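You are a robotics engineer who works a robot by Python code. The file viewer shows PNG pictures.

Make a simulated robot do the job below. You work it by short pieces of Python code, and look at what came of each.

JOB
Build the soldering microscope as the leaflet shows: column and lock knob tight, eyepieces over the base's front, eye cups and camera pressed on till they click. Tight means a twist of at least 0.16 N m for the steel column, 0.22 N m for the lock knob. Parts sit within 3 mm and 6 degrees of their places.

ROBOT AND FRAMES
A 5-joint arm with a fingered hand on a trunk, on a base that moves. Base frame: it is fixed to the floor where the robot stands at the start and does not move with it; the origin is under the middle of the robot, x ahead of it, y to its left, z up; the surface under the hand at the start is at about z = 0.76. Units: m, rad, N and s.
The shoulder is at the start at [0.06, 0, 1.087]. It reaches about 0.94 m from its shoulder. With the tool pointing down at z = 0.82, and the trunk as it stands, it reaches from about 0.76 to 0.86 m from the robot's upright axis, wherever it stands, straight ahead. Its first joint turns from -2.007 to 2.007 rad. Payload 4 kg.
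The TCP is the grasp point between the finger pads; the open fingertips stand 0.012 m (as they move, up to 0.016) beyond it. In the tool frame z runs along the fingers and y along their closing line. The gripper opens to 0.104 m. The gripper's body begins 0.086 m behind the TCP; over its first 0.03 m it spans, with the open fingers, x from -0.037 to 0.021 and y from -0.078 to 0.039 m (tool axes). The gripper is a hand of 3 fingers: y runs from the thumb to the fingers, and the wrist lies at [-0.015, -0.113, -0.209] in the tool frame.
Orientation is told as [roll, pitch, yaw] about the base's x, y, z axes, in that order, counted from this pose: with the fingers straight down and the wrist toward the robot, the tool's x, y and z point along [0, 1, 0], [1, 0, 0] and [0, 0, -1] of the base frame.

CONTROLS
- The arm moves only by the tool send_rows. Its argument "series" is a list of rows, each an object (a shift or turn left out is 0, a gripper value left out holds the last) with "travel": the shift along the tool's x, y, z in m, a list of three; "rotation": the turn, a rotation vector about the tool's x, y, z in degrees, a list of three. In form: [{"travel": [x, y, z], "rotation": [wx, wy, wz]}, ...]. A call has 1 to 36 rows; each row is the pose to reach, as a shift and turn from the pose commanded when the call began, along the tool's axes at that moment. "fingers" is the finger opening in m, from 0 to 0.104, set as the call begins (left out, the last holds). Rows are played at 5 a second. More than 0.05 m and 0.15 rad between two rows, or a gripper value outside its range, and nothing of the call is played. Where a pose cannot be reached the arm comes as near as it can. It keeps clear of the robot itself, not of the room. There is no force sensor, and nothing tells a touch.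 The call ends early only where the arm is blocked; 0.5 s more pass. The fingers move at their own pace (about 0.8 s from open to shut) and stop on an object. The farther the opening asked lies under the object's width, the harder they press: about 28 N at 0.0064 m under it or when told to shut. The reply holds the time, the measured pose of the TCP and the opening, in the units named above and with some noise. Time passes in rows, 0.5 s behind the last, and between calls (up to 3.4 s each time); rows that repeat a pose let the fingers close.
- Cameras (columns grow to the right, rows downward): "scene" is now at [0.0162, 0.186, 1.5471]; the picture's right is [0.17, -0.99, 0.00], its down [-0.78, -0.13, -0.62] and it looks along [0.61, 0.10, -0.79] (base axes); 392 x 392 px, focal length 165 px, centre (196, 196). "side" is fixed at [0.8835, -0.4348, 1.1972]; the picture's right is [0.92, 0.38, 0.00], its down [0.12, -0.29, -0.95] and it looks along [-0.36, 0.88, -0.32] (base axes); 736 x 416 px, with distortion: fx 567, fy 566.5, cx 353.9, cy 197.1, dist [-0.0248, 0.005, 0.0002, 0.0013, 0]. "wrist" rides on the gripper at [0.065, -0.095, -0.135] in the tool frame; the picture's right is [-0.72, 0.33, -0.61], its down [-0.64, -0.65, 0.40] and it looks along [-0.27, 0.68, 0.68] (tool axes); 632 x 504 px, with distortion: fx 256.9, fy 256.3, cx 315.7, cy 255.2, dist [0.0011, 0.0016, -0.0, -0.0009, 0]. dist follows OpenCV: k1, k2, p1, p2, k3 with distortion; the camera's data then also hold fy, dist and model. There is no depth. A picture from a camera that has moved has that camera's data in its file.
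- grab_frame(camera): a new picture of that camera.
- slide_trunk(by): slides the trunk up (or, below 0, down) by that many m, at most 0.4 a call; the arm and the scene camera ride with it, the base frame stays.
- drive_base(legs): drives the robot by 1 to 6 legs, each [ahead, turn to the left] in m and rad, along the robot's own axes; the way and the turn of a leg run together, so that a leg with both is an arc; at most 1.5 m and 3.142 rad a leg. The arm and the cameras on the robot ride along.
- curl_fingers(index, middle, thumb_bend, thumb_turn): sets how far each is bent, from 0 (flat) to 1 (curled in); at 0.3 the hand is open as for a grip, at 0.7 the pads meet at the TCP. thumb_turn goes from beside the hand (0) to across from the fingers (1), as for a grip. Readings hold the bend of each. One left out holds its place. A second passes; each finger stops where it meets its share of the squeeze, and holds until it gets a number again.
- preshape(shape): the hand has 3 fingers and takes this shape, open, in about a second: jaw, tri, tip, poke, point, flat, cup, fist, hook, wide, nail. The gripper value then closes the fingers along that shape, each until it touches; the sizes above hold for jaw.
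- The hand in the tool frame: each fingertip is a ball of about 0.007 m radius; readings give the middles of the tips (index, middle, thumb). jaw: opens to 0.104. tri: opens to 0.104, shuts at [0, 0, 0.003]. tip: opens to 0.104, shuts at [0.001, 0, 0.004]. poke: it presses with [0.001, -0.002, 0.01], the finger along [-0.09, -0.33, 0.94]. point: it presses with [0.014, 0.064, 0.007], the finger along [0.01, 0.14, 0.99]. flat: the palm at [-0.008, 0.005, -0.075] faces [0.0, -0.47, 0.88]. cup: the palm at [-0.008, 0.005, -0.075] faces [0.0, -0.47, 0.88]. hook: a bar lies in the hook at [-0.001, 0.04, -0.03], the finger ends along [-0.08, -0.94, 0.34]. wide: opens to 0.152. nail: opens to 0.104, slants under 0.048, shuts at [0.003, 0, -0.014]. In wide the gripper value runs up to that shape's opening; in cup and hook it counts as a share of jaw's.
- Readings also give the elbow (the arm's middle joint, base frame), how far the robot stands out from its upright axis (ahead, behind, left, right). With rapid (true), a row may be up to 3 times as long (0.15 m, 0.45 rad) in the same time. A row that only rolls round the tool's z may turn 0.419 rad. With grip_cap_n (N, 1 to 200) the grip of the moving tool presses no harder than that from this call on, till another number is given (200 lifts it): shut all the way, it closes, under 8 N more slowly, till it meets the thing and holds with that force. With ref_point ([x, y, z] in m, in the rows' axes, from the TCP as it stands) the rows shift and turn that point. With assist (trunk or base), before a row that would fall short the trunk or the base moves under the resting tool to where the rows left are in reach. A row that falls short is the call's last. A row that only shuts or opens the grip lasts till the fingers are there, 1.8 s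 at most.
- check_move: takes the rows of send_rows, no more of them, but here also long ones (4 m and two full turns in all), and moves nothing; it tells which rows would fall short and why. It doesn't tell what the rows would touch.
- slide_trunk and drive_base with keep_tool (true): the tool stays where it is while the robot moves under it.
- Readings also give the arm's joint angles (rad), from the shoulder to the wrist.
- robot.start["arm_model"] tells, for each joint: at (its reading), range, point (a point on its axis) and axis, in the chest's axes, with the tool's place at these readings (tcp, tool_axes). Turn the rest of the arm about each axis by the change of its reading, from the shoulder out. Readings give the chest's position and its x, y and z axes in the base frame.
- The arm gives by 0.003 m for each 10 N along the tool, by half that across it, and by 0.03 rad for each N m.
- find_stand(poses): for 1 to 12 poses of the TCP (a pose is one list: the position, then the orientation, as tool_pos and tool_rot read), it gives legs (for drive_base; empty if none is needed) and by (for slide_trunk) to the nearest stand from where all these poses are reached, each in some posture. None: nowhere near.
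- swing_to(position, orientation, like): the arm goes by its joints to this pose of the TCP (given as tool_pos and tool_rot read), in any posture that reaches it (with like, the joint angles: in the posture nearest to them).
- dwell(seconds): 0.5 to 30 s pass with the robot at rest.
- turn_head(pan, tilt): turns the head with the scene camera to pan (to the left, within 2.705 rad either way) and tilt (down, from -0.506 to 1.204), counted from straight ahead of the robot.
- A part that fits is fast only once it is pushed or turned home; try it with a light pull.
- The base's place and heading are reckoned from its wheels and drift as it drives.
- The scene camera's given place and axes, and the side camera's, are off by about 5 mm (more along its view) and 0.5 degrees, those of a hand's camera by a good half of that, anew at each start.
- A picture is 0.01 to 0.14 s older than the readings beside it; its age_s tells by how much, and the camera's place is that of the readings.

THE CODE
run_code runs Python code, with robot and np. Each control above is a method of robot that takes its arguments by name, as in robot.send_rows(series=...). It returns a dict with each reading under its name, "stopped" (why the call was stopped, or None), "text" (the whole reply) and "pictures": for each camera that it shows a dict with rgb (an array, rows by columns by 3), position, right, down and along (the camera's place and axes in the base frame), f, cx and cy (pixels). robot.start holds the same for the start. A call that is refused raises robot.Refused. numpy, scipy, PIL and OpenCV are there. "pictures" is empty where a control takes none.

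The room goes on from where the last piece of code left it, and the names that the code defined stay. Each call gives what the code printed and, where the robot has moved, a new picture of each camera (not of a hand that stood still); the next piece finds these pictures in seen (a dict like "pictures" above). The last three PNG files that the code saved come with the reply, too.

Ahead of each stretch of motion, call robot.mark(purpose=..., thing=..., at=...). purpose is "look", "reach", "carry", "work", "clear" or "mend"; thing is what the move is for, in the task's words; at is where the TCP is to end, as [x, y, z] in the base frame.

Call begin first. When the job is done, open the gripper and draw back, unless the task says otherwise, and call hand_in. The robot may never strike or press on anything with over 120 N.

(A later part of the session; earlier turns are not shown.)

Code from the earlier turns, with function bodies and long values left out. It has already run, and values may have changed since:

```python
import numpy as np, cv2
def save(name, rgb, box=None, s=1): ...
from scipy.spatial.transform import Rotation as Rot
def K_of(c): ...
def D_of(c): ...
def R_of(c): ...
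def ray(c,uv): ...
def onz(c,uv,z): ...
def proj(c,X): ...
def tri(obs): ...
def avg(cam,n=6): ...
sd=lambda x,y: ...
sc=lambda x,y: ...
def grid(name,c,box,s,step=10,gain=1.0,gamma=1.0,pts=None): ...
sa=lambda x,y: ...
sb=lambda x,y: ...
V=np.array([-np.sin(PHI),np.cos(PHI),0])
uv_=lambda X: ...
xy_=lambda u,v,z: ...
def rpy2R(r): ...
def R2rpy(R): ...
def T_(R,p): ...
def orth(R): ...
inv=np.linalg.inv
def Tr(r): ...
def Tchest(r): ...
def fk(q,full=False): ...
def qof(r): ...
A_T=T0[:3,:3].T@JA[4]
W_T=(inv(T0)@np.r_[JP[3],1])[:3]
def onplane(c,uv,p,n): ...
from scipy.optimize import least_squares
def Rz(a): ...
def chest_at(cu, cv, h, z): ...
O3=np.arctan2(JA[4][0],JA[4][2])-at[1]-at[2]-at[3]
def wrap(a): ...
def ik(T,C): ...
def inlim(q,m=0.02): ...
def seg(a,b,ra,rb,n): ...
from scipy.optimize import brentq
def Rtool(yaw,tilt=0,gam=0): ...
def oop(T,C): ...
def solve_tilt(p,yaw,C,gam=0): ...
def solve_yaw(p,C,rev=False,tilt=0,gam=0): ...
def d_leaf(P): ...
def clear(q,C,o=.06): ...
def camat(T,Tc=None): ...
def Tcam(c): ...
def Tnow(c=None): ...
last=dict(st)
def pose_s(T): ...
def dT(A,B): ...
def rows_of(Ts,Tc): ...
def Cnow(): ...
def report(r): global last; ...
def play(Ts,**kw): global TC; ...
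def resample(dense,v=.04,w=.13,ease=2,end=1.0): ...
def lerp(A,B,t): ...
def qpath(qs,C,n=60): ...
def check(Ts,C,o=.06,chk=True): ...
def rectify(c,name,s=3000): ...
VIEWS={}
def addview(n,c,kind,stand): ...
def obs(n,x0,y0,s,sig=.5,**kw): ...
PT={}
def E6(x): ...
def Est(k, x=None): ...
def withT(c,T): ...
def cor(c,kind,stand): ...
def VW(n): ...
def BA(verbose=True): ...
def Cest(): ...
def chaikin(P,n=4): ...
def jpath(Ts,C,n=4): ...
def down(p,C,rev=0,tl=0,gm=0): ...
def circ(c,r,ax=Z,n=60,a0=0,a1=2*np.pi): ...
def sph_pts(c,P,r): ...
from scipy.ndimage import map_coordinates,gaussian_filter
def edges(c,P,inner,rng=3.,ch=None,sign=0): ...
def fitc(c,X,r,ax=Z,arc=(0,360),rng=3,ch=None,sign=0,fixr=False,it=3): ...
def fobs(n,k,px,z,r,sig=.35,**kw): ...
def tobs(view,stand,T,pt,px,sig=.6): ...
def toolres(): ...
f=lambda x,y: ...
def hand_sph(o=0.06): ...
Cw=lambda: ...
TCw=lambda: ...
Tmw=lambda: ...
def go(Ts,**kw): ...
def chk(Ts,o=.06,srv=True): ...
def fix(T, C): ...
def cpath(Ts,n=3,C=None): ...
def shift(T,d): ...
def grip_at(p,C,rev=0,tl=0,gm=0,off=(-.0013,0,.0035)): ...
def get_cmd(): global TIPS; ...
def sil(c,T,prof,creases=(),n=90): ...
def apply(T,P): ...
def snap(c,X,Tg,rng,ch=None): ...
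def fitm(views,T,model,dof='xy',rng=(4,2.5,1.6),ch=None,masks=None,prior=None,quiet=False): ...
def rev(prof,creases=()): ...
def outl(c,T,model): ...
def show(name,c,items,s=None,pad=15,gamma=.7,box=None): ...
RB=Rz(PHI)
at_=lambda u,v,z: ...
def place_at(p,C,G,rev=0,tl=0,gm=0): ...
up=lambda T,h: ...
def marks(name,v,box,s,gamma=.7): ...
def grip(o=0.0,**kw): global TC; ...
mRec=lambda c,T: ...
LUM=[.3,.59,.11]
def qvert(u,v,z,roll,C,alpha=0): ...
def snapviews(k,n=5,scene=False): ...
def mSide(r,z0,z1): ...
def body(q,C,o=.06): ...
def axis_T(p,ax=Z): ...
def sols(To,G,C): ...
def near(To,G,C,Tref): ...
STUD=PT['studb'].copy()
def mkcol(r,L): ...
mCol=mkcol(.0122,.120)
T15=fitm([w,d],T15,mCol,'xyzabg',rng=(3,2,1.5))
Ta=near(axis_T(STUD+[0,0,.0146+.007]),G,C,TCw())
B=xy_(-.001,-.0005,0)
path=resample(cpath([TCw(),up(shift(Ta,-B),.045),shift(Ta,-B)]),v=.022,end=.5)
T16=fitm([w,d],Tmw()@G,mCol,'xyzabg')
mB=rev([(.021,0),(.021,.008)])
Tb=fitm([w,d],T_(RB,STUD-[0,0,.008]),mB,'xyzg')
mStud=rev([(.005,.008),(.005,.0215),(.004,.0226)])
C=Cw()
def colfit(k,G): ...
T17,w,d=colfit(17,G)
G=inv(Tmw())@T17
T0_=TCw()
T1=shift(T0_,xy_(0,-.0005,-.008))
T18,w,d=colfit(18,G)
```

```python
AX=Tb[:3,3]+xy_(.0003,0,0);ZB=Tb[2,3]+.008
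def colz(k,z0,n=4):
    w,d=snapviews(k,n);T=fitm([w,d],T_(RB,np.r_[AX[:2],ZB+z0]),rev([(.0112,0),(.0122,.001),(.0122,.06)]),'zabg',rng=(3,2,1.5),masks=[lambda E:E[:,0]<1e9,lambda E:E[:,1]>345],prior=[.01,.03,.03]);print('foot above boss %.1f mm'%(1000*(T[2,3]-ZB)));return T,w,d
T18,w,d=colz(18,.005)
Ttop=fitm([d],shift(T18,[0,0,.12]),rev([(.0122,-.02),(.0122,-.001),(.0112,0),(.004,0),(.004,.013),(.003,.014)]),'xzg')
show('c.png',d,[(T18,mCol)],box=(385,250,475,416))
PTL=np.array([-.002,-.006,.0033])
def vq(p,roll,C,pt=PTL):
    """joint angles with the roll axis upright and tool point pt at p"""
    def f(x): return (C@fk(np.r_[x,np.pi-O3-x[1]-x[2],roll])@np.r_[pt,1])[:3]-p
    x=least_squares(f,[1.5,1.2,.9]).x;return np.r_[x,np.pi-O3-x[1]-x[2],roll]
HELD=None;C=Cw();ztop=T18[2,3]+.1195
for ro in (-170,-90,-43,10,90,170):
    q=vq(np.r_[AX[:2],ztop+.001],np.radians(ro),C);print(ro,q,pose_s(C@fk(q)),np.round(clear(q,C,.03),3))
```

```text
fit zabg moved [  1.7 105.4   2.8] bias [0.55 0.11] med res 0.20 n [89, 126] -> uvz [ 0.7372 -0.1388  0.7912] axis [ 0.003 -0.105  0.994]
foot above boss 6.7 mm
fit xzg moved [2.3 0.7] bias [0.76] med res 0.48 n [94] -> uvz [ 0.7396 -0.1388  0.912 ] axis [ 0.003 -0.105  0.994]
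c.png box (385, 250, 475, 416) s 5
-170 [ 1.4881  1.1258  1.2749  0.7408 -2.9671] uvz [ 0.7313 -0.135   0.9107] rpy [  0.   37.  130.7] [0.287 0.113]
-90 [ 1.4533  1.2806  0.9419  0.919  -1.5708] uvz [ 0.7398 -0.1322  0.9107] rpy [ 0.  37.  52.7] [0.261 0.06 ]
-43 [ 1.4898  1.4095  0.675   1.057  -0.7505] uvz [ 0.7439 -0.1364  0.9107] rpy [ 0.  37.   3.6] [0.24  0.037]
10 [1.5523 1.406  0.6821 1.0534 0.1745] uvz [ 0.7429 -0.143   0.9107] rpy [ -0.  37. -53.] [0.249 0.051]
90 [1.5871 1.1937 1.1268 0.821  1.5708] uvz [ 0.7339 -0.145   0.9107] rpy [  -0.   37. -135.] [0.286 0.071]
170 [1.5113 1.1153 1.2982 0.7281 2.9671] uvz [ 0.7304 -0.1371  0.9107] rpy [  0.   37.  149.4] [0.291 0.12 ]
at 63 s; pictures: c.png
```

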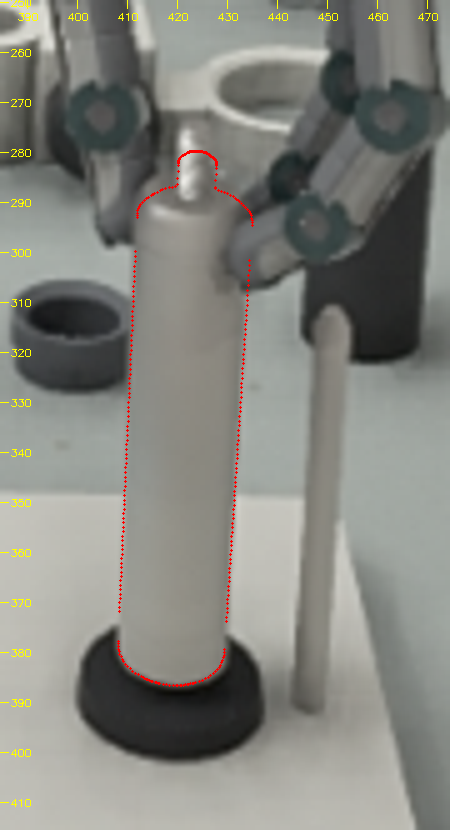

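```python
def colz(k,z0,n=4,dof='zabg'):
    w,d=snapviews(k,n);T=fitm([w,d],T_(RB,np.r_[AX[:2],ZB+z0]),mCol,dof,rng=(3,2,1.5),prior=[.01,.01,.01][:len(dof)-1]);print('foot above boss %.1f mm'%(1000*(T[2,3]-ZB)));return T,w,d
T18,w,d=colz(18,.0045)
show('c.png',d,[(T18,mCol)],box=(385,250,475,416));show('b.png',w,[(T18,mCol),(Tb,mB)],pad=20,gamma=.9)
for k in ('D16','D17','D18'):
    c=VW(k);im=c['rgb']@LUM;print(k,np.round(im[365:392,419]).astype(int).tolist())
print([ (z,np.round(proj(d,xy_(*(uv_(AX)[:2]+[0,-.0117]),ZB+z)),1)) for z in (0,.005,.01,.021)])
```

```text
fit zabg moved [ 1.7 36.6  5. ] bias [-0.61  0.18] med res 0.16 n [113, 291] -> uvz [ 0.7372 -0.1388  0.7907] axis [ 0.005 -0.037  0.999]
foot above boss 6.2 mm
c.png box (385, 250, 475, 416) s 5
b.png box (169, 273, 370, 367) s 4
D16 [117, 118, 118, 117, 118, 118, 118, 118, 120, 122, 75, 59, 76, 88, 98, 101, 108, 112, 110, 114, 107, 83, 30, 17, 21, 22, 23]
D17 [116, 117, 117, 118, 118, 118, 117, 118, 117, 118, 118, 117, 116, 114, 114, 112, 114, 115, 49, 39, 52, 53, 22, 15, 18, 19, 20]
D18 [115, 114, 115, 115, 114, 114, 114, 117, 117, 117, 116, 115, 113, 112, 111, 111, 110, 108, 107, 107, 107, 94, 31, 4, 9, 14, 17]
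[(0, array([418.9, 391. ])), (0.005, array([419. , 387.3])), (0.01, array([419.2, 383.6])), (0.021, array([419.5, 375.4]))]
at 63 s; pictures: c.png, b.png
```

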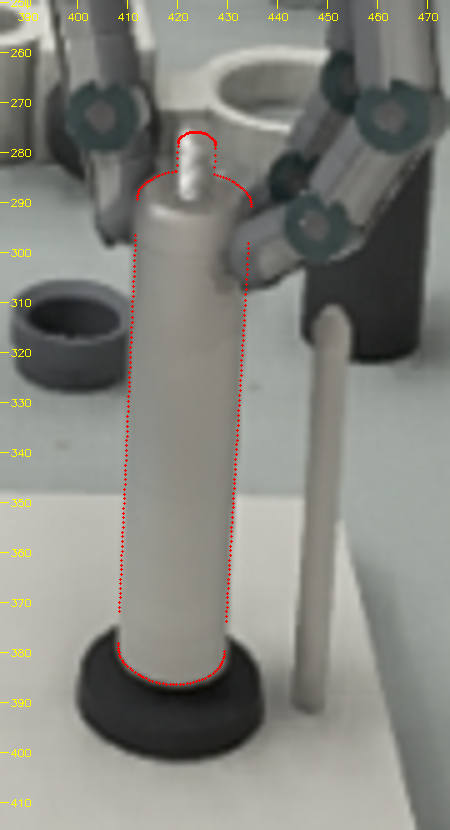

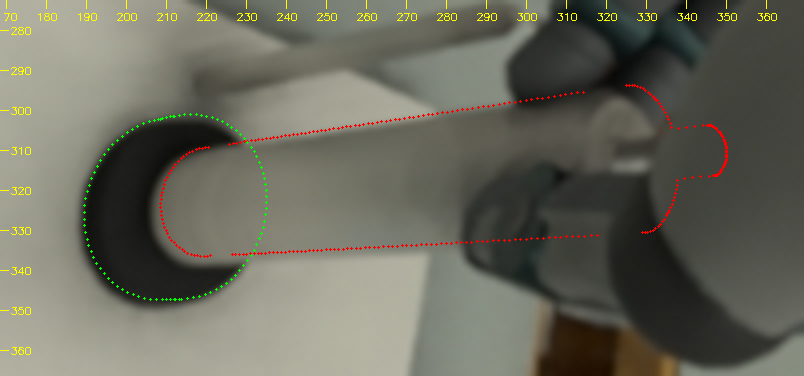

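```python
robot.mark(purpose='work',thing='column',at=np.r_[AX[:2],.911].tolist())
T0_=TCw();go([up(T0_,.002),up(T0_,.0038)])
grip(.046)
T19,w,d=colz(19,.006)
T19b=fitm([w,d],T19,mCol,'xyzabg',rng=(4,2.5,1.5))
show('c.png',d,[(T19b,mCol)],box=(385,250,475,416));show('b.png',w,[(T19b,mCol),(Tb,mB)],pad=20,gamma=.9)
```

```text
t 63.4 stopped None | meas uvz [ 0.7345 -0.1613  0.9012] rpy [-16.1  -0.3 -21.9] open 0.0135 bend [0.7, 0.64, 0.62, 1.0] q [ 1.503  1.047  1.641 -0.25  -0.447] chest [0.1481, 0.2811, 1.2702]
   cmd uvz [ 0.734  -0.1598  0.9014] rpy [-16.1  -0.5 -22.1] | cmd-want mm 0.1 mrad 0.1 | meas-cmd uvz mm [ 0.4 -1.4 -0.2] rot mrad [1.5 3.2 3.7]
   world uvz [ 0.7402 -0.1308  0.9012] rpy [-16.1  -0.3 -19.9]
t 64.5 stopped None | meas uvz [ 0.733  -0.1604  0.9008] rpy [-16.2  -0.3 -22. ] open 0.0465 bend [0.52, 0.52, 0.54, 1.0] q [ 1.504  1.047  1.639 -0.248 -0.449] chest [0.1476, 0.2809, 1.2714]
   tips [[0.0064, 0.0311, 0.0045], [-0.0116, 0.0309, 0.0038], [-0.0006, -0.0307, 0.0024]]
fit zabg moved [-0.2 24.1  5.8] bias [0.59 0.11] med res 0.19 n [189, 304] -> uvz [ 0.7372 -0.1388  0.7903] axis [ 0.006 -0.024  1.   ]
foot above boss 5.8 mm
fit xyzabg moved [-0.1  0.6 -0.4  5.   0.6] bias [0.63 0.14] med res 0.22 n [213, 295] -> uvz [ 0.7371 -0.1383  0.7899] axis [ 0.006 -0.029  1.   ]
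c.png box (385, 250, 475, 416) s 5
b.png box (170, 272, 369, 366) s 4
at 65 s; pictures: scene, wrist, side, c.png, b.png
```

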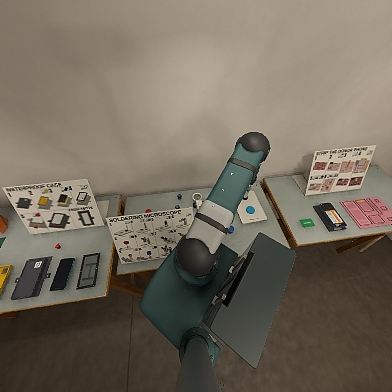

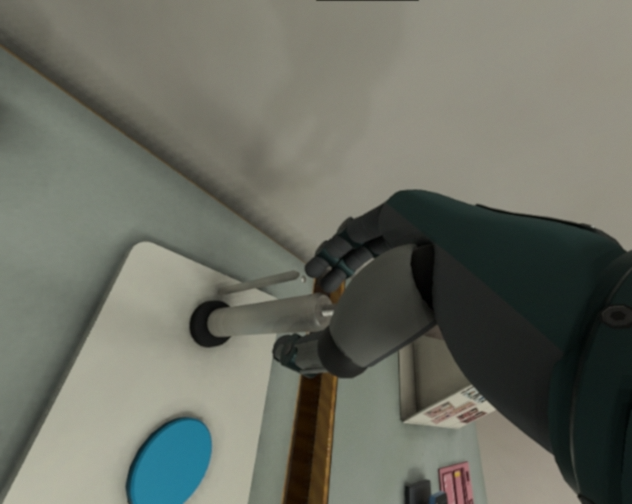

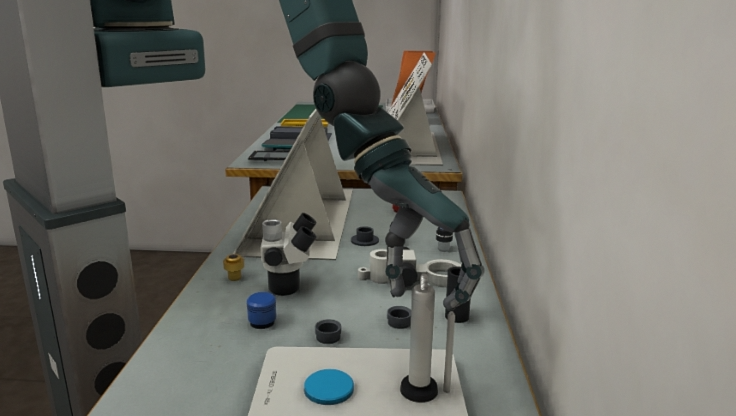

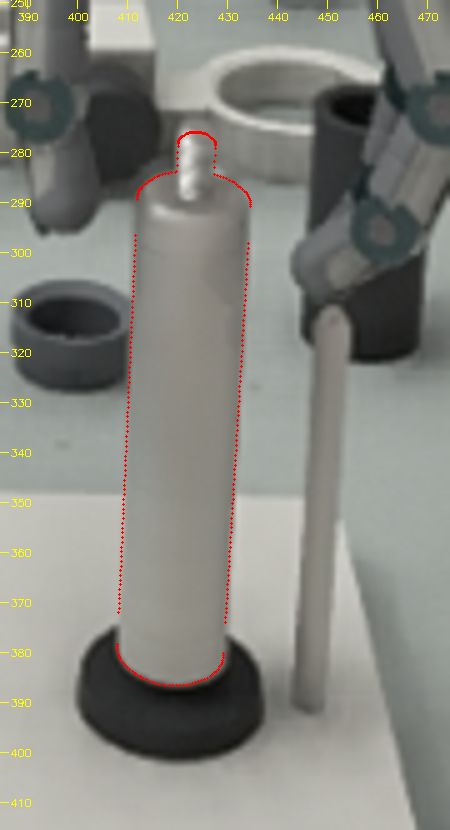

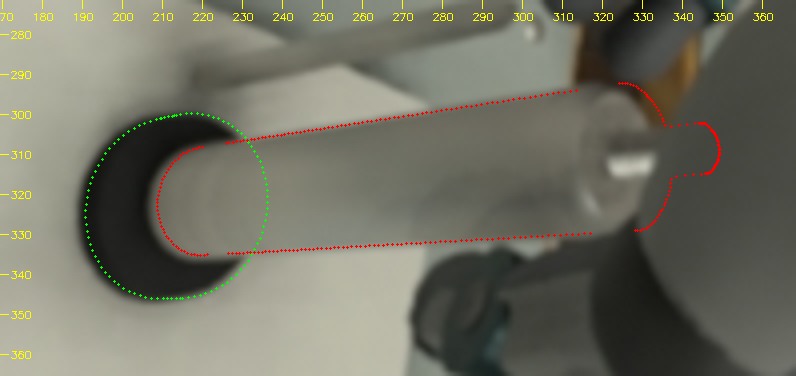

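```python
def mkcol(r,L,s=.016): return rev([(r-.001,0),(r,.001),(r,L-.0015),(r-.0015,L),(.004,L),(.004,L+s-.001),(.003,L+s)],creases=[(r-.0007,L-.0007)])
for L,s in ((.116,.018),(.118,.016),(.118,.018),(.117,.016)):
    print(L,s);T=fitm([w,d],T_(RB,np.r_[AX[:2],ZB+.0055]),mkcol(.0122,L,s),'xyzabg',rng=(3,2,1.5))
mCol=mkcol(.0122,.117,.017);T19=fitm([w,d],T_(RB,np.r_[AX[:2],ZB+.0055]),mCol,'xyzabg',rng=(3,2,1.5))
show('c.png',d,[(T19,mCol)],box=(400,260,450,310));show('b.png',w,[(T19,mCol)],box=(290,280,350,340),gamma=.9)
```

```text
0.116 0.018
fit xyzabg moved [-0.6  1.3 -0.9 31.2 11.5] bias [0.45 0.2 ] med res 0.25 n [269, 297] -> uvz [ 0.7367 -0.1375  0.7891] axis [ 0.011 -0.031  0.999]
0.118 0.016
fit xyzabg moved [-0.6  1.5 -0.8 29.   9.7] bias [0.38 0.35] med res 0.31 n [246, 301] -> uvz [ 0.7367 -0.1374  0.7892] axis [ 0.01  -0.029  1.   ]
0.118 0.018
fit xyzabg moved [ 0.3  1.3 -0.4 15.2  3. ] bias [-0.5   0.27] med res 0.22 n [202, 344] -> uvz [ 0.7375 -0.1375  0.7896] axis [ 0.003 -0.015  1.   ]
0.117 0.016
fit xyzabg moved [-0.4  0.8 -2.  26.3  9.5] bias [0.47 0.16] med res 0.23 n [272, 309] -> uvz [ 0.7368 -0.138   0.788 ] axis [ 0.009 -0.026  1.   ]
fit xyzabg moved [-0.6  1.1 -1.3 24.  10. ] bias [0.4  0.26] med res 0.29 n [272, 296] -> uvz [ 0.7367 -0.1377  0.7887] axis [ 0.01  -0.024  1.   ]
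c.png box (400, 260, 450, 310) s 18
b.png box (290, 280, 350, 340) s 15
at 65 s; pictures: c.png, b.png
```

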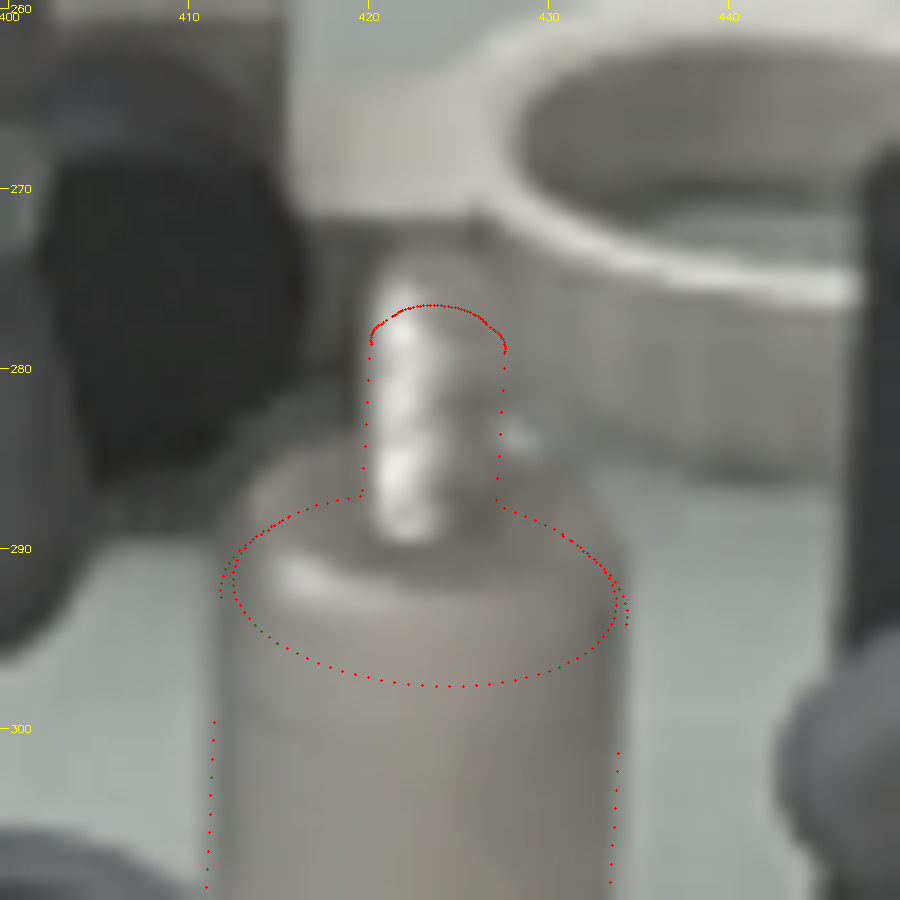

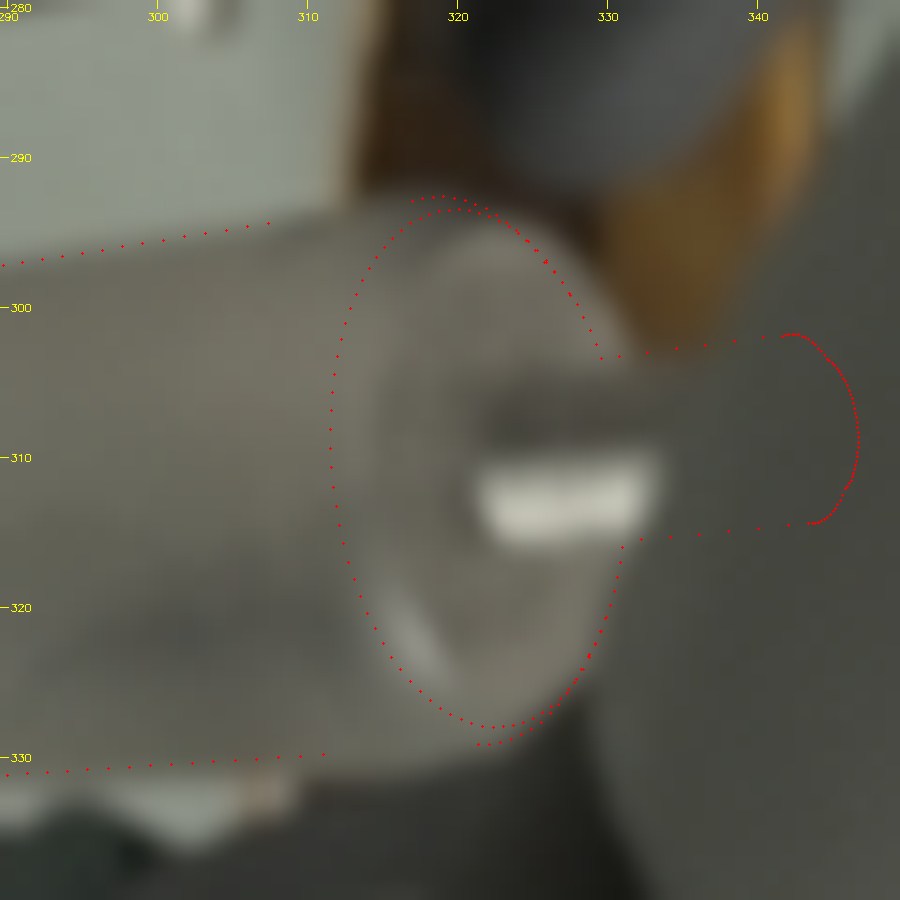

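```python
X,e=tri([(d,(423.3,287.8)),(w,(324.8,310.2))]);print(uv_(X),e,'axis',uv_(AX),'stud top',uv_(onplane(d,(423.6,275.3),X,V)))
ZT=X[2]
def vpose(z,ro,C=None,ax=None): 
    C=Cw() if C is None else C;return C@fk(vq(np.r_[(AX if ax is None else ax)[:2],z],np.radians(ro),C))
def rod_gap(Ts,o):
    P,r=hand_sph(o);out=[]
    for T in Ts:
        Q=apply(T,P);dz=np.maximum(0,Q[:,2]-(PT['rod'][2]-.003));out.append((np.sqrt(((Q[:,:2]-PT['rod'][:2])**2).sum(1)+dz**2)-r-.004).min())
    return np.round(1000*np.array(out))
def col_gap(Ts,o,zt):
    P,r=hand_sph(o);out=[]
    for T in Ts:
        Q=apply(T,P);rr=np.linalg.norm(Q[:,:2]-AX[:2],axis=1)
        a=np.hypot(np.maximum(0,rr-.0122),np.maximum(0,Q[:,2]-zt));b=np.hypot(np.maximum(0,rr-.004),np.maximum(0,Q[:,2]-zt-.015));out.append((np.minimum(a,b)-r).min())
    return np.round(1000*np.array(out))
C=Cw();Tv=vpose(ZT+.0015,10);Tv=shift(Tv,-xy_(-.0005,-.0007,0))
mid=shift(lerp(TCw(),Tv,.5),[0,0,.012])
pl=lambda A,B,n=12:[lerp(A,B,t) for t in np.linspace(0,1,n)]
def project(T,C,pt=np.zeros(3)):
    """nearest pose that the five joints reach, keeping tool point pt"""
    p=apply(T,pt)
    for _ in range(3):
        t=inv(C)@T;w_=t[:3,3]+t[:3,:3]@W_T-np.array([.06,0,0]);az=np.arctan2(w_[1],w_[0]);en=C[:3,:3]@np.array([-np.sin(az),np.cos(az),0]);a=T[:3,:3]@A_T
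        k=np.cross(a,en);k/=np.linalg.norm(k)
        mk=lambda s:T_(Rot.from_rotvec(k*s).as_matrix()@T[:3,:3],p-Rot.from_rotvec(k*s).as_matrix()@T[:3,:3]@pt)
        T=mk(brentq(lambda s:oop(mk(s),C),-.6,.6))
    return T
def cpath(Ts,n=3,C=None):
    C=Cw() if C is None else C
    R0_=Ts[0][:3,:3];Q=chaikin([np.r_[T[:3,3],Rot.from_matrix(R0_.T@T[:3,:3]).as_rotvec()] for T in Ts],n)
    P=[T_(R0_@Rot.from_rotvec(x[3:]).as_matrix(),x[:3]) for x in Q]
    return [P[0]]+[project(lerp(A,B,t),C) for A,B in zip(P,P[1:]) for t in (.34,.67,1)]
path=resample(cpath([TCw(),mid,Tv]),w=.12);chk(path,.046);print(rod_gap(path,.046),col_gap(path,.046,ZT))
```

```text
[ 0.7375 -0.1385  0.9091] [array([-0.5,  0.2]), array([ 0.3, -0.8])] axis [ 0.7372 -0.1388  0.7765] stud top [ 0.7378 -0.1385  0.9244]
rows 11 leaflet 0.248 wall 0.051 oop 0.0000 limit 0.40 q4min 0.68
every row is in reach
[10. 11. 14. 16. 16. 16. 16. 14. 13. 13. 13.] [10. 10. 11. 11. 11. 11. 11. 10.  7.  6.  5.]
at 65 s; pictures: scene, wrist, side
```

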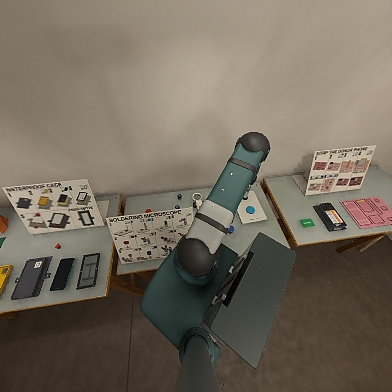

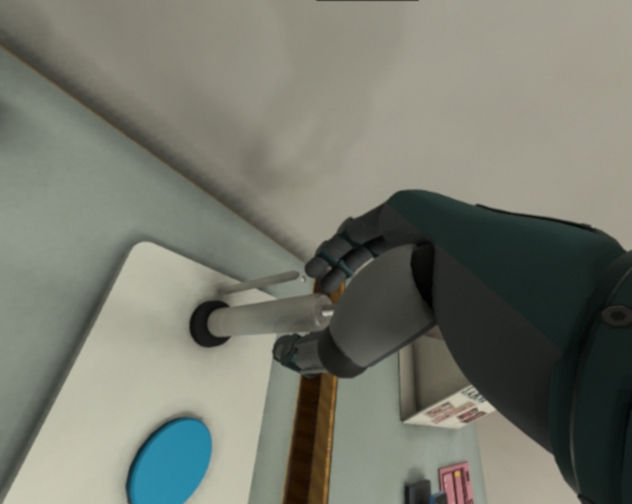

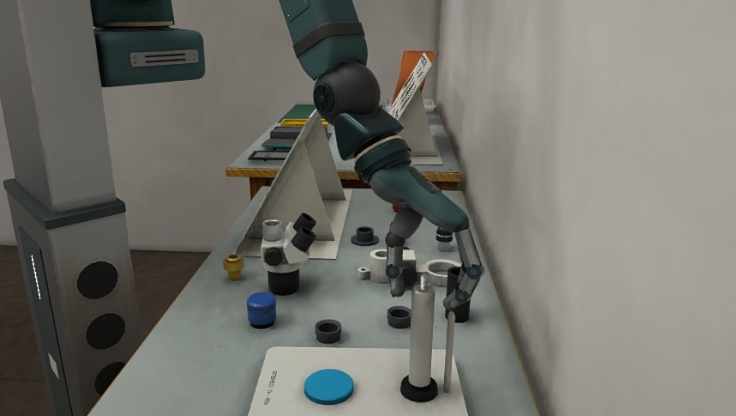

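```python
mCol=mkcol(.0122,.119,.0155);AX=xy_(.7374,-.1386,0)
go(path)
print('grip point vs axis',np.round(1000*uv_(apply(Tmw(),PTL)-np.r_[AX[:2],ZT]),1))
w,d=snapviews(20,3)
Tc=T_(RB,np.r_[AX[:2],ZT-.119])
show('a.png',w,[(Tc,mCol)],box=(230,230,400,400),gamma=.8);show('b.png',d,[(Tc,mCol)],box=(380,230,480,340))
```

```text
t 67.3 stopped None | meas uvz [ 0.737  -0.1751  0.909 ] rpy [  0.1  36.9 -54.8] open 0.0467 bend [0.52, 0.52, 0.52, 1.0] q [1.553 1.415 0.67  1.054 0.173] chest [0.1477, 0.2808, 1.2714]
   cmd uvz [ 0.7374 -0.1728  0.9096] rpy [ -0.  37. -55.] | cmd-want mm 0.2 mrad 0.1 | meas-cmd uvz mm [-0.5 -2.3 -0.5] rot mrad [-0.3 -1.4  2.3]
   world uvz [ 0.7432 -0.1445  0.909 ] rpy [  0.1  36.9 -52.8]
grip point vs axis [ 0.1 -1.7  0.9]
a.png box (230, 230, 400, 400) s 5
b.png box (380, 230, 480, 340) s 8
at 67 s; pictures: scene, wrist, side, a.png, b.png
```

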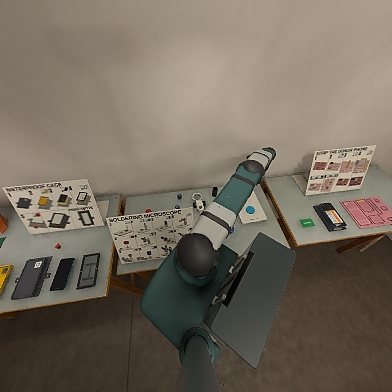

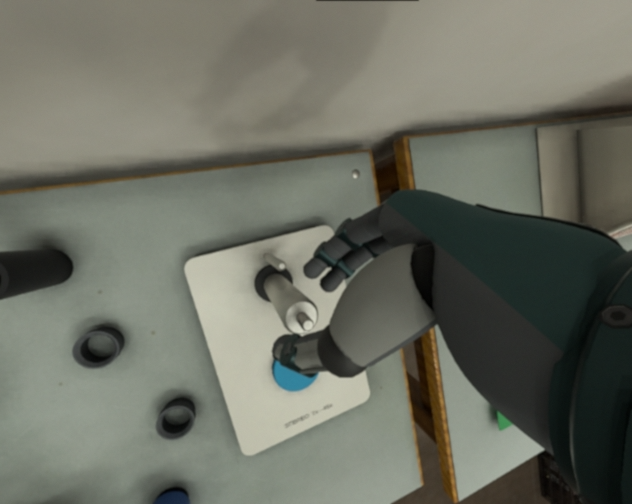

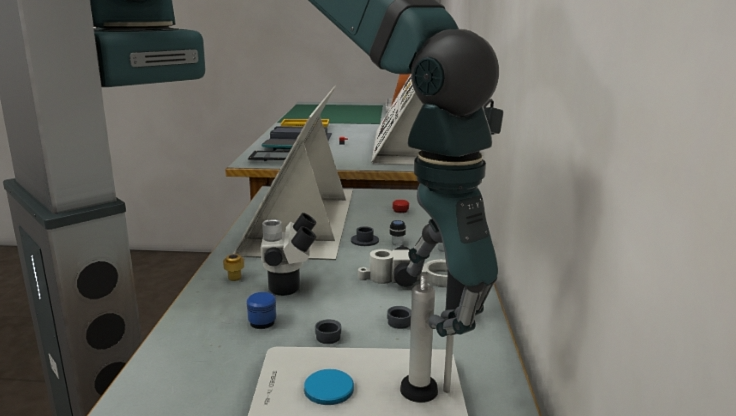

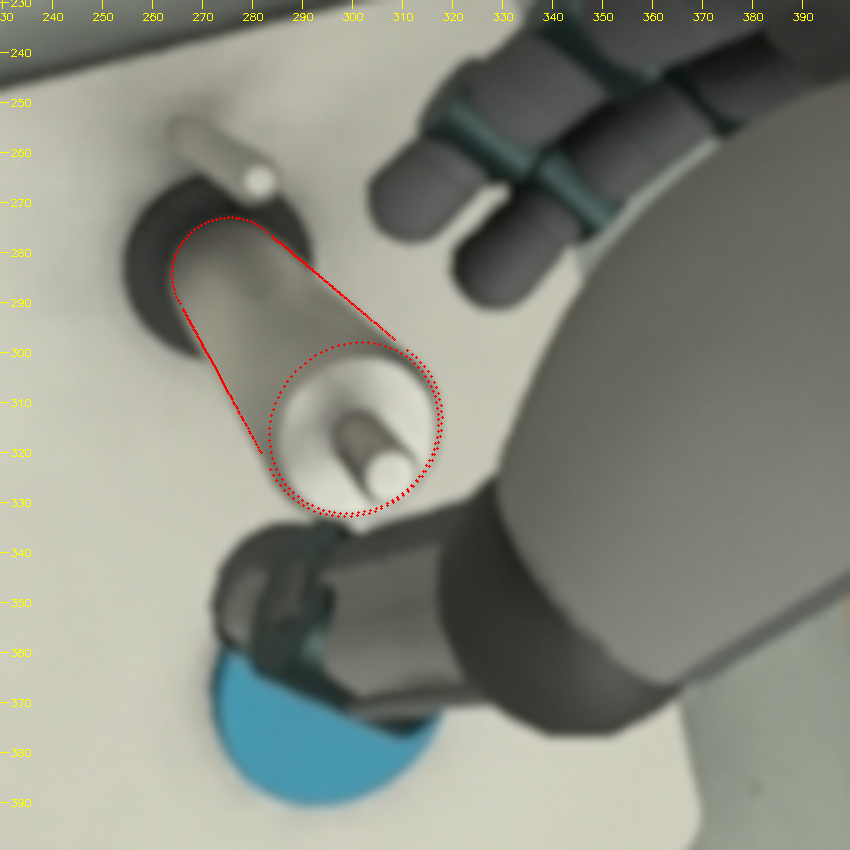

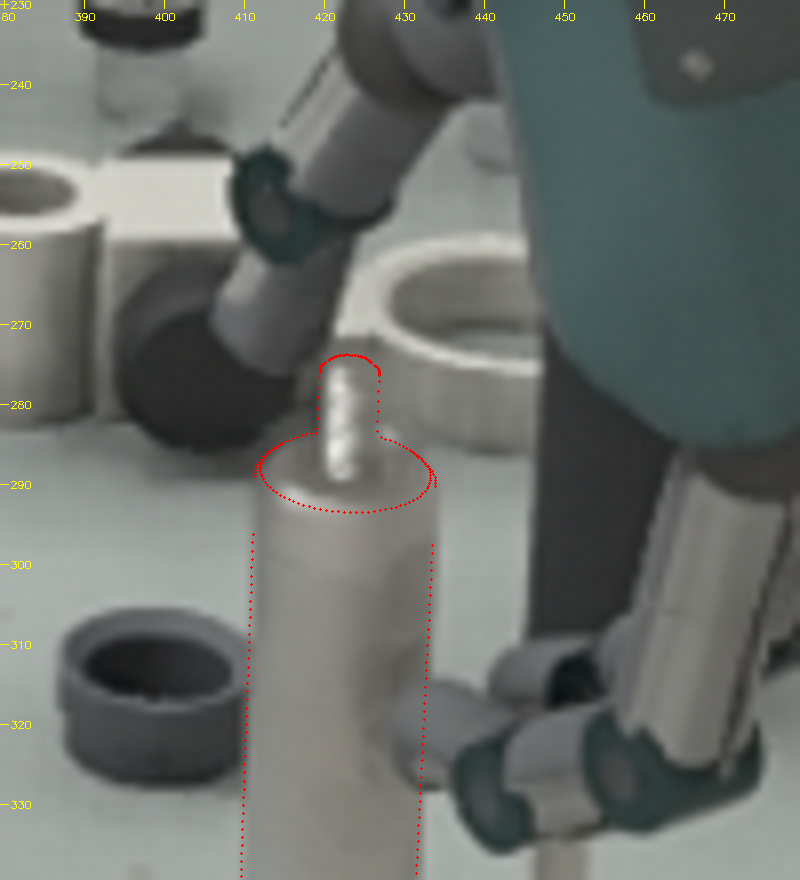

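```python
grip(0.0,grip_cap_n=10)
def foot(d):
    im=d['rgb']@LUM;y=np.arange(378,394,.05);pr=np.mean([map_coordinates(im,[y,0*y+x],order=1) for x in (417.5,419,420.5)],0)
    hi=pr[y<381].mean();i=np.argmax(pr<(hi+15)/2);return y[i]
def state(k,n=4):
    w,d=snapviews(k,n);f=foot(d)
    Tb2=fitm([d],Tb,mB,'xyg',quiet=True);Tb0=fitm([VW('D19')],Tb,mB,'xyg',quiet=True)
    print('foot px %.2f -> about %.1f mm up'%(f,(391-f)/.74),'| boss shift',np.round(1000*uv_(Tb2[:3,3]-Tb0[:3,3]),1),'| grip point vs axis',np.round(1000*uv_(apply(Tmw(),PTL)-np.r_[AX[:2],ZT]),1));return w,d
print(foot(VW('D19')))
w,d=state(21)
show('a.png',w,[(Tc,mCol)],box=(230,230,400,400),gamma=.8);show('b.png',d,[(Tc,mCol)],box=(380,230,480,416))
```

```text
t 69.0 stopped None | meas uvz [ 0.7358 -0.1745  0.9093] rpy [  0.1  36.9 -54.9] open 0.0176 bend [0.67, 0.65, 0.59, 1.0] q [1.553 1.415 0.667 1.056 0.173] chest [0.1478, 0.2808, 1.2714]
   tips [[0.0063, 0.0111, 0.0037], [-0.0104, 0.013, 0.0047], [-0.0007, -0.0237, 0.0028]]
386.4500000000019
foot px 386.45 -> about 6.1 mm up | boss shift [-0. -0.  0.] | grip point vs axis [-1.1 -1.1  1.1]
a.png box (230, 230, 400, 400) s 5
b.png box (380, 230, 480, 416) s 4
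at 69 s; pictures: scene, wrist, side, a.png, b.png
```

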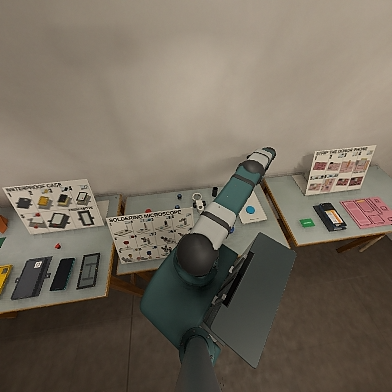

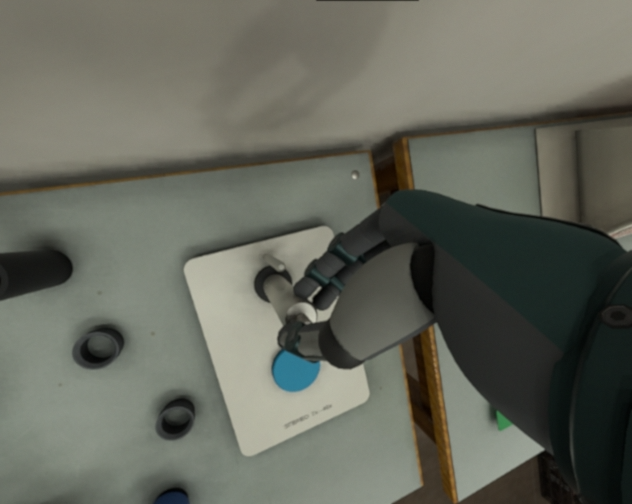

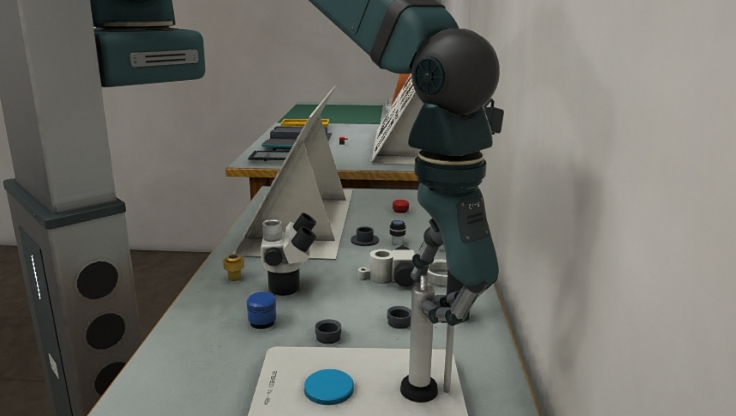

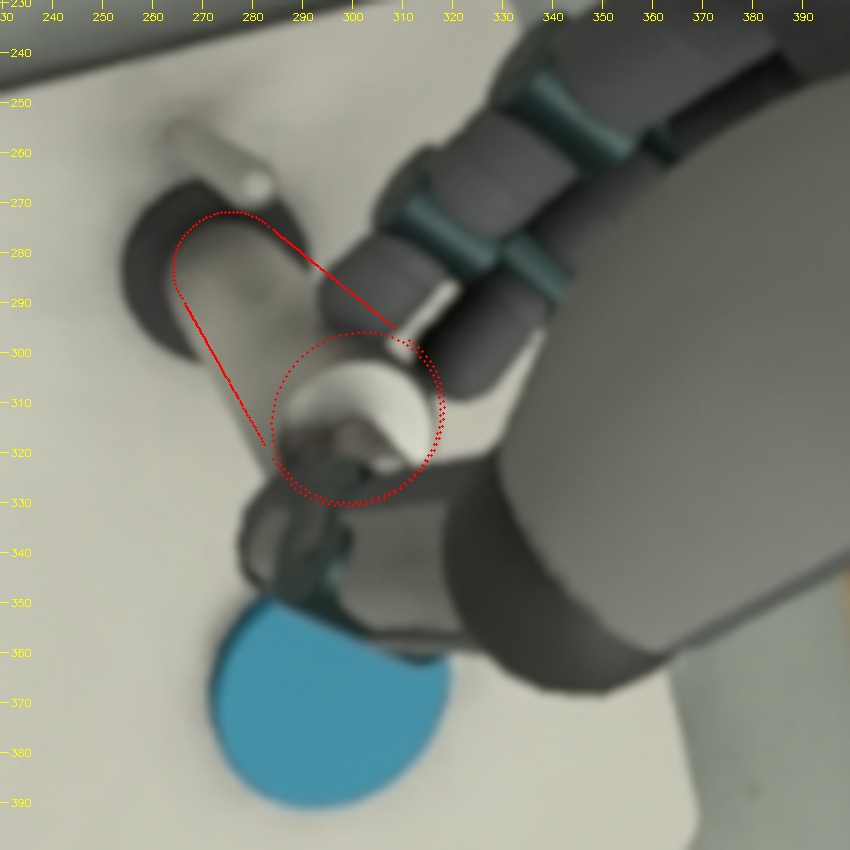

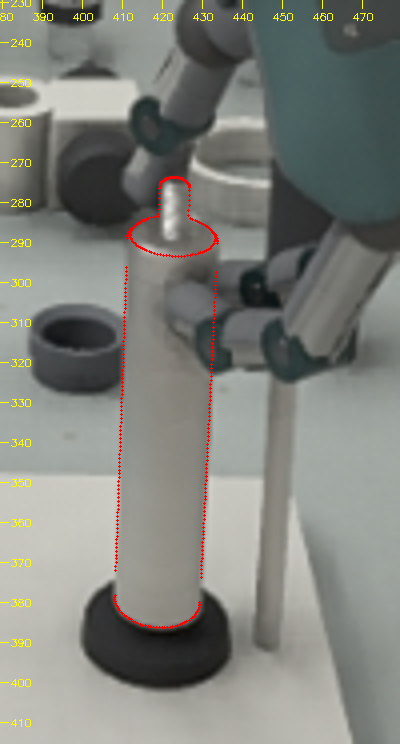

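```python
def turn(r0,r1,z0,z1,off=np.zeros(3),w=.135):
    C=Cw();n=max(8,int(abs(r1-r0)/3))
    return resample([TCw()]+[vpose(z0+(z1-z0)*t,r0+(r1-r0)*t,C,AX+off) for t in np.linspace(0,1,n)[1:]],w=w,ease=1)
off=xy_(.0005,.0007,0)
path=turn(10,168,ZT+.0015,ZT-.0005,off);chk(path,.02)
go(path);print(last['fingertips'])
w,d=state(22)
show('a.png',w,[(Tc,mCol)],box=(230,230,400,400),gamma=.8);show('b.png',d,[(Tc,mCol)],box=(370,230,480,416))
```

```text
rows 22 leaflet 0.250 wall 0.042 oop 0.0001 limit 0.07 q4min 0.70
every row is in reach
t 74.0 stopped None | meas uvz [ 0.7201 -0.1681  0.9091] rpy [ -0.1  36.3 149.1] open 0.0165 bend [0.69, 0.66, 0.59, 1.0] q [1.517 1.122 1.293 0.74  2.932] chest [0.146, 0.2804, 1.2702]
   cmd uvz [ 0.7249 -0.1669  0.9078] rpy [ -0.   37.  149.3] | cmd-want mm 0.4 mrad 0.5 | meas-cmd uvz mm [-4.8 -1.2  1.4] rot mrad [ 6.6  9.4 -3.4]
   world uvz [ 0.7261 -0.1381  0.9091] rpy [ -0.1  36.3 151.1]
[[0.0061, 0.0102, 0.0044], [-0.0104, 0.013, 0.0047], [0.0, -0.0226, 0.0044]]
foot px 386.80 -> about 5.7 mm up | boss shift [-0. -0.  0.] | grip point vs axis [-4.4 -1.1  0.9]
a.png box (230, 230, 400, 400) s 5
b.png box (370, 230, 480, 416) s 4
at 74 s; pictures: scene, wrist, side, a.png, b.png
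```

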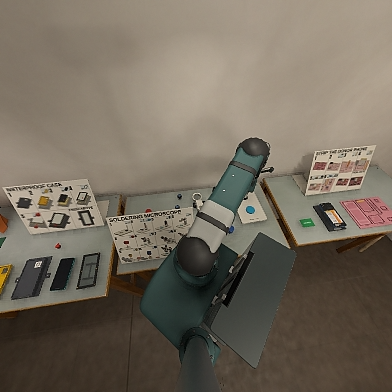

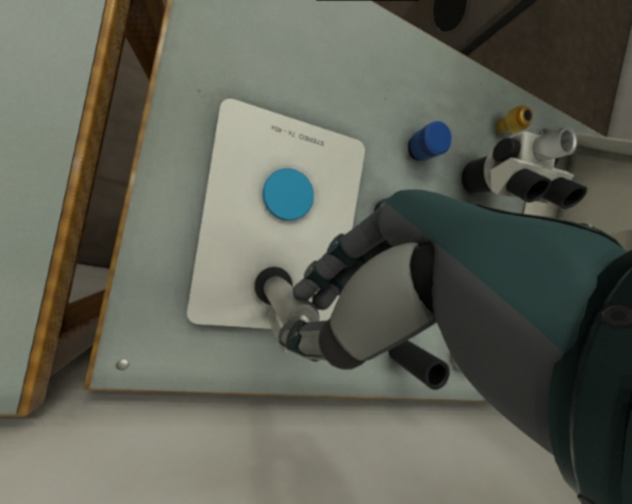

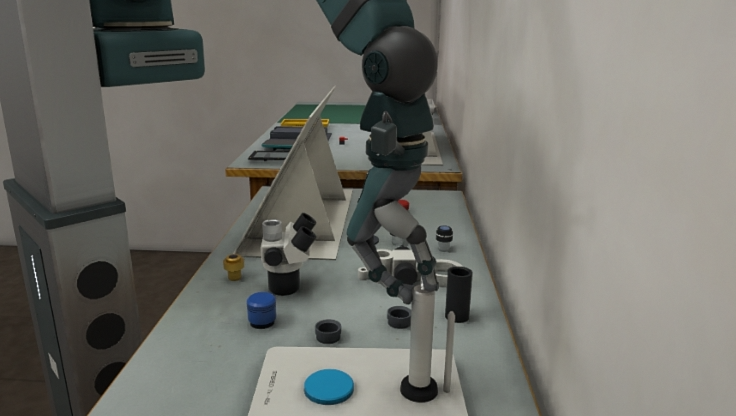

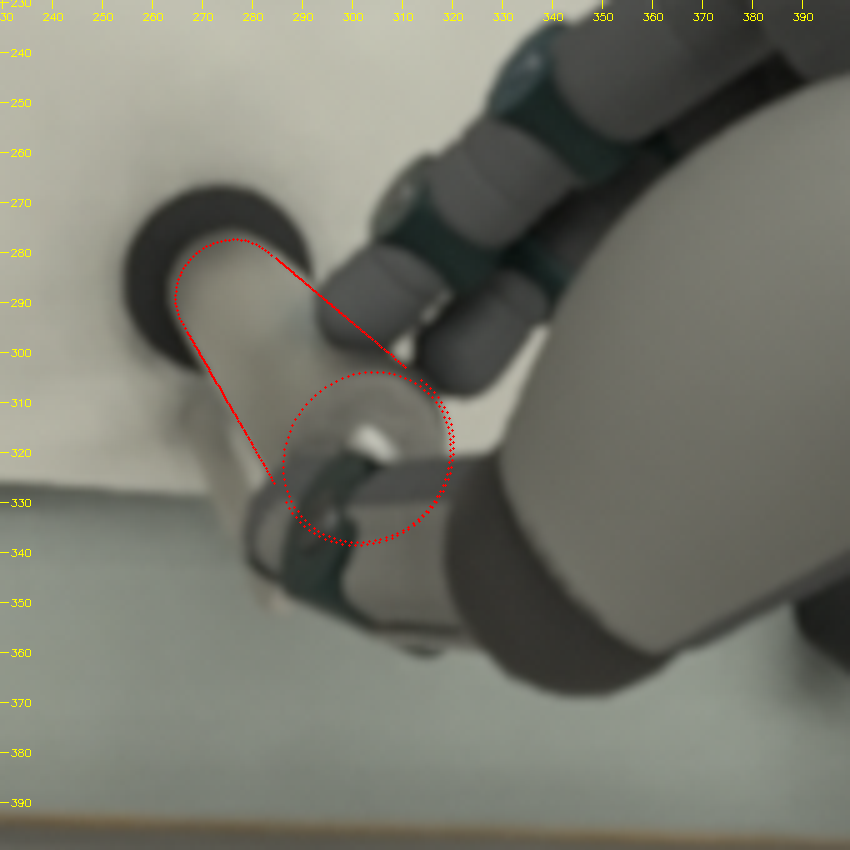

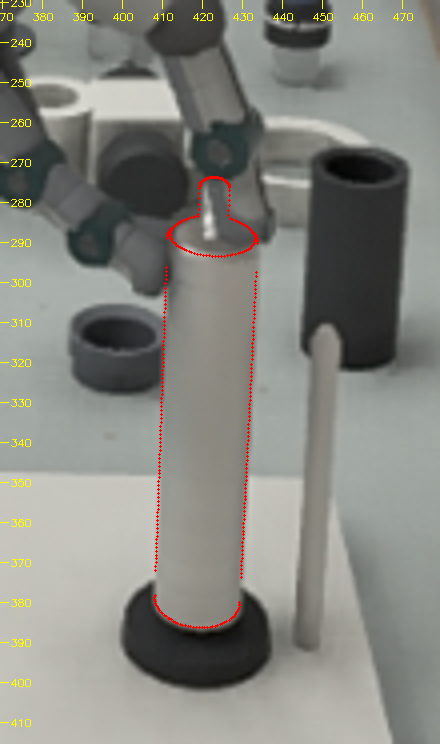

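```python
for k,px in (('W21',(301,316.5)),('W22',(302,318))):
    c=VW(k);T=Est(1)@Tnow(VIEWS[k]['c']);print(k,apply(inv(T),onz(c,px,ZT+.001)))
PTL=np.array([-.0022,-.0072,.0038]);PTO=np.array([-.0022,-.002,.0033])
def vpose(z,ro,C,ax,pt): return C@fk(vq(np.r_[ax[:2],z],np.radians(ro),C,pt))
def turn(r0,r1,z0,z1,off=np.zeros(3),w=.14):
    C=Cw();n=max(8,int(abs(r1-r0)/3))
    return resample([TCw()]+[vpose(z0+(z1-z0)*t,r0+(r1-r0)*t,C,AX+off,PTL) for t in np.linspace(0,1,n)[1:]],w=w,ease=1)
def back(r0,r1,z,off,lift=.007,w=.27):
    C=Cw();n=int(abs(r1-r0)/3);P=[TCw()]
    for ro in np.linspace(r0,r1,n)[1:]:
        s=min(1,(r0-ro)/25,(ro-r1)/40);P.append(vpose(z+lift*s,ro,C,AX+off,PTL+(PTO-PTL)*min(1,(r0-ro)/25,.4+(ro-r1)/40)))
    return resample(P,v=.1,w=w,ease=2)
off=xy_(.0008,.0006,0);ZT-=.0005
grip(.038)
path=back(168,-168,ZT+.0012,off);chk(path,.038);print(rod_gap(path,.038),col_gap(path,.038,ZT))
```

```text
W21 [-0.0012 -0.0074  0.0045]
W22 [-0.0023 -0.0078  0.0045]
t 75.3 stopped None | meas uvz [ 0.7237 -0.169   0.9071] rpy [  0.2  37.  149.5] open 0.0387 bend [0.55, 0.55, 0.55, 1.0] q [1.513 1.126 1.292 0.724 2.93 ] chest [0.1497, 0.2812, 1.2705]
   tips [[0.0064, 0.027, 0.0041], [-0.011, 0.0256, 0.0039], [0.0011, -0.0264, 0.0028]]
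rows 24 leaflet 0.245 wall 0.040 oop 0.0001 limit 0.07 q4min 0.67
would fall short: row 13, 14, 15, 16, 17, 18, 19, 20, 21, 22, 23, 24 (row 13: joint 5 at its end (1 is at the shoulder); short by 0.003 m and 3.002 rad; another posture of the arm reaches the last pose; with assist the robot looks for a place from which the rows are in reach)
[40. 43. 45. 45. 44. 41. 37. 33. 28. 23. 19. 16. 14. 14. 15. 14. 15. 17. 21. 26. 30. 33. 37. 38.] [2. 5. 3. 3. 3. 3. 3. 4. 4. 4. 4. 4. 5. 5. 5. 5. 5. 5. 5. 5. 4. 5. 3. 2.]
at 75 s; pictures: scene, wrist, side
```

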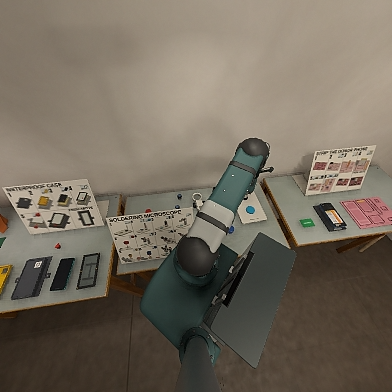

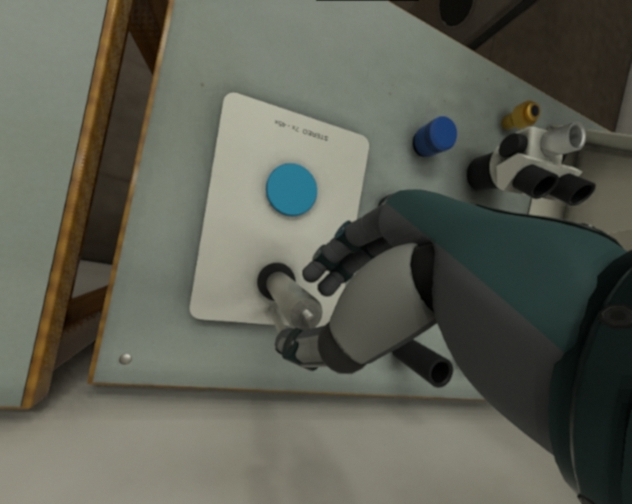

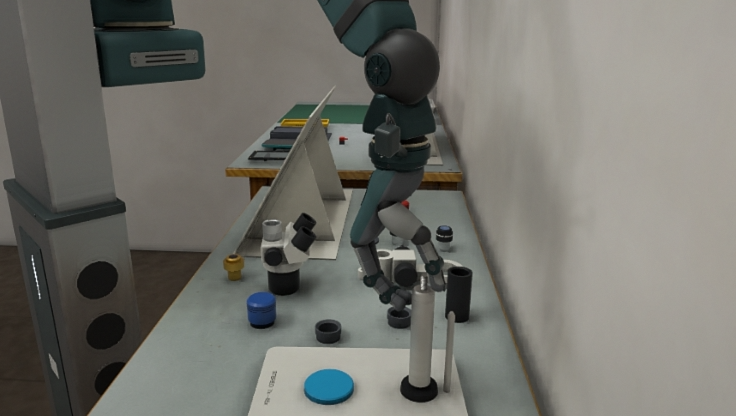

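```python
def rows_of(Ts,Tc):
    out=[];prev=np.zeros(3)
    for T in Ts:
        D=inv(Tc)@T;rv=Rot.from_matrix(D[:3,:3]).as_rotvec();a=np.linalg.norm(rv)
        if a>1e-3: rv=min((rv,rv*(a-2*np.pi)/a),key=lambda x:np.linalg.norm(x-prev))
        prev=rv;out.append({'travel':[float(x) for x in D[:3,3]],'rotation':[float(x) for x in np.degrees(rv)]})
    return out
txt=robot.check_move(series=rows_of(path,TCw()))['text'];print(txt)
assert txt.startswith('every')
go(path,rapid=True)
w,d=state(23,2)
show('a.png',w,[(Tc,mCol)],box=(230,230,400,400),gamma=.8)
```

```text
every row is in reach
fingertips at the last pose, as now bent (base frame): [[0.722, 0.08, 0.89], [0.733, 0.094, 0.891], [0.761, 0.061, 0.923]]
t 80.5 stopped None | meas uvz [ 0.7259 -0.1662  0.9085] rpy [  0.   37.  127.1] open 0.0388 bend [0.55, 0.55, 0.55, 1.0] q [ 1.487  1.134  1.264  0.742 -2.937] chest [0.1496, 0.2812, 1.2705]
   cmd uvz [ 0.7268 -0.1647  0.9095] rpy [  0.   37.  126.9] | cmd-want mm 0.2 mrad 0.2 | meas-cmd uvz mm [-0.9 -1.6 -1.1] rot mrad [-0.1  0.5  2.1]
   world uvz [ 0.7318 -0.136   0.9085] rpy [  0.   37.  129.1]
foot px 386.80 -> about 5.7 mm up | boss shift [-0.  0.  0.] | grip point vs axis [ 1.2 -2.3  1.1]
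a.png box (230, 230, 400, 400) s 5
at 81 s; pictures: scene, wrist, side, a.png
```

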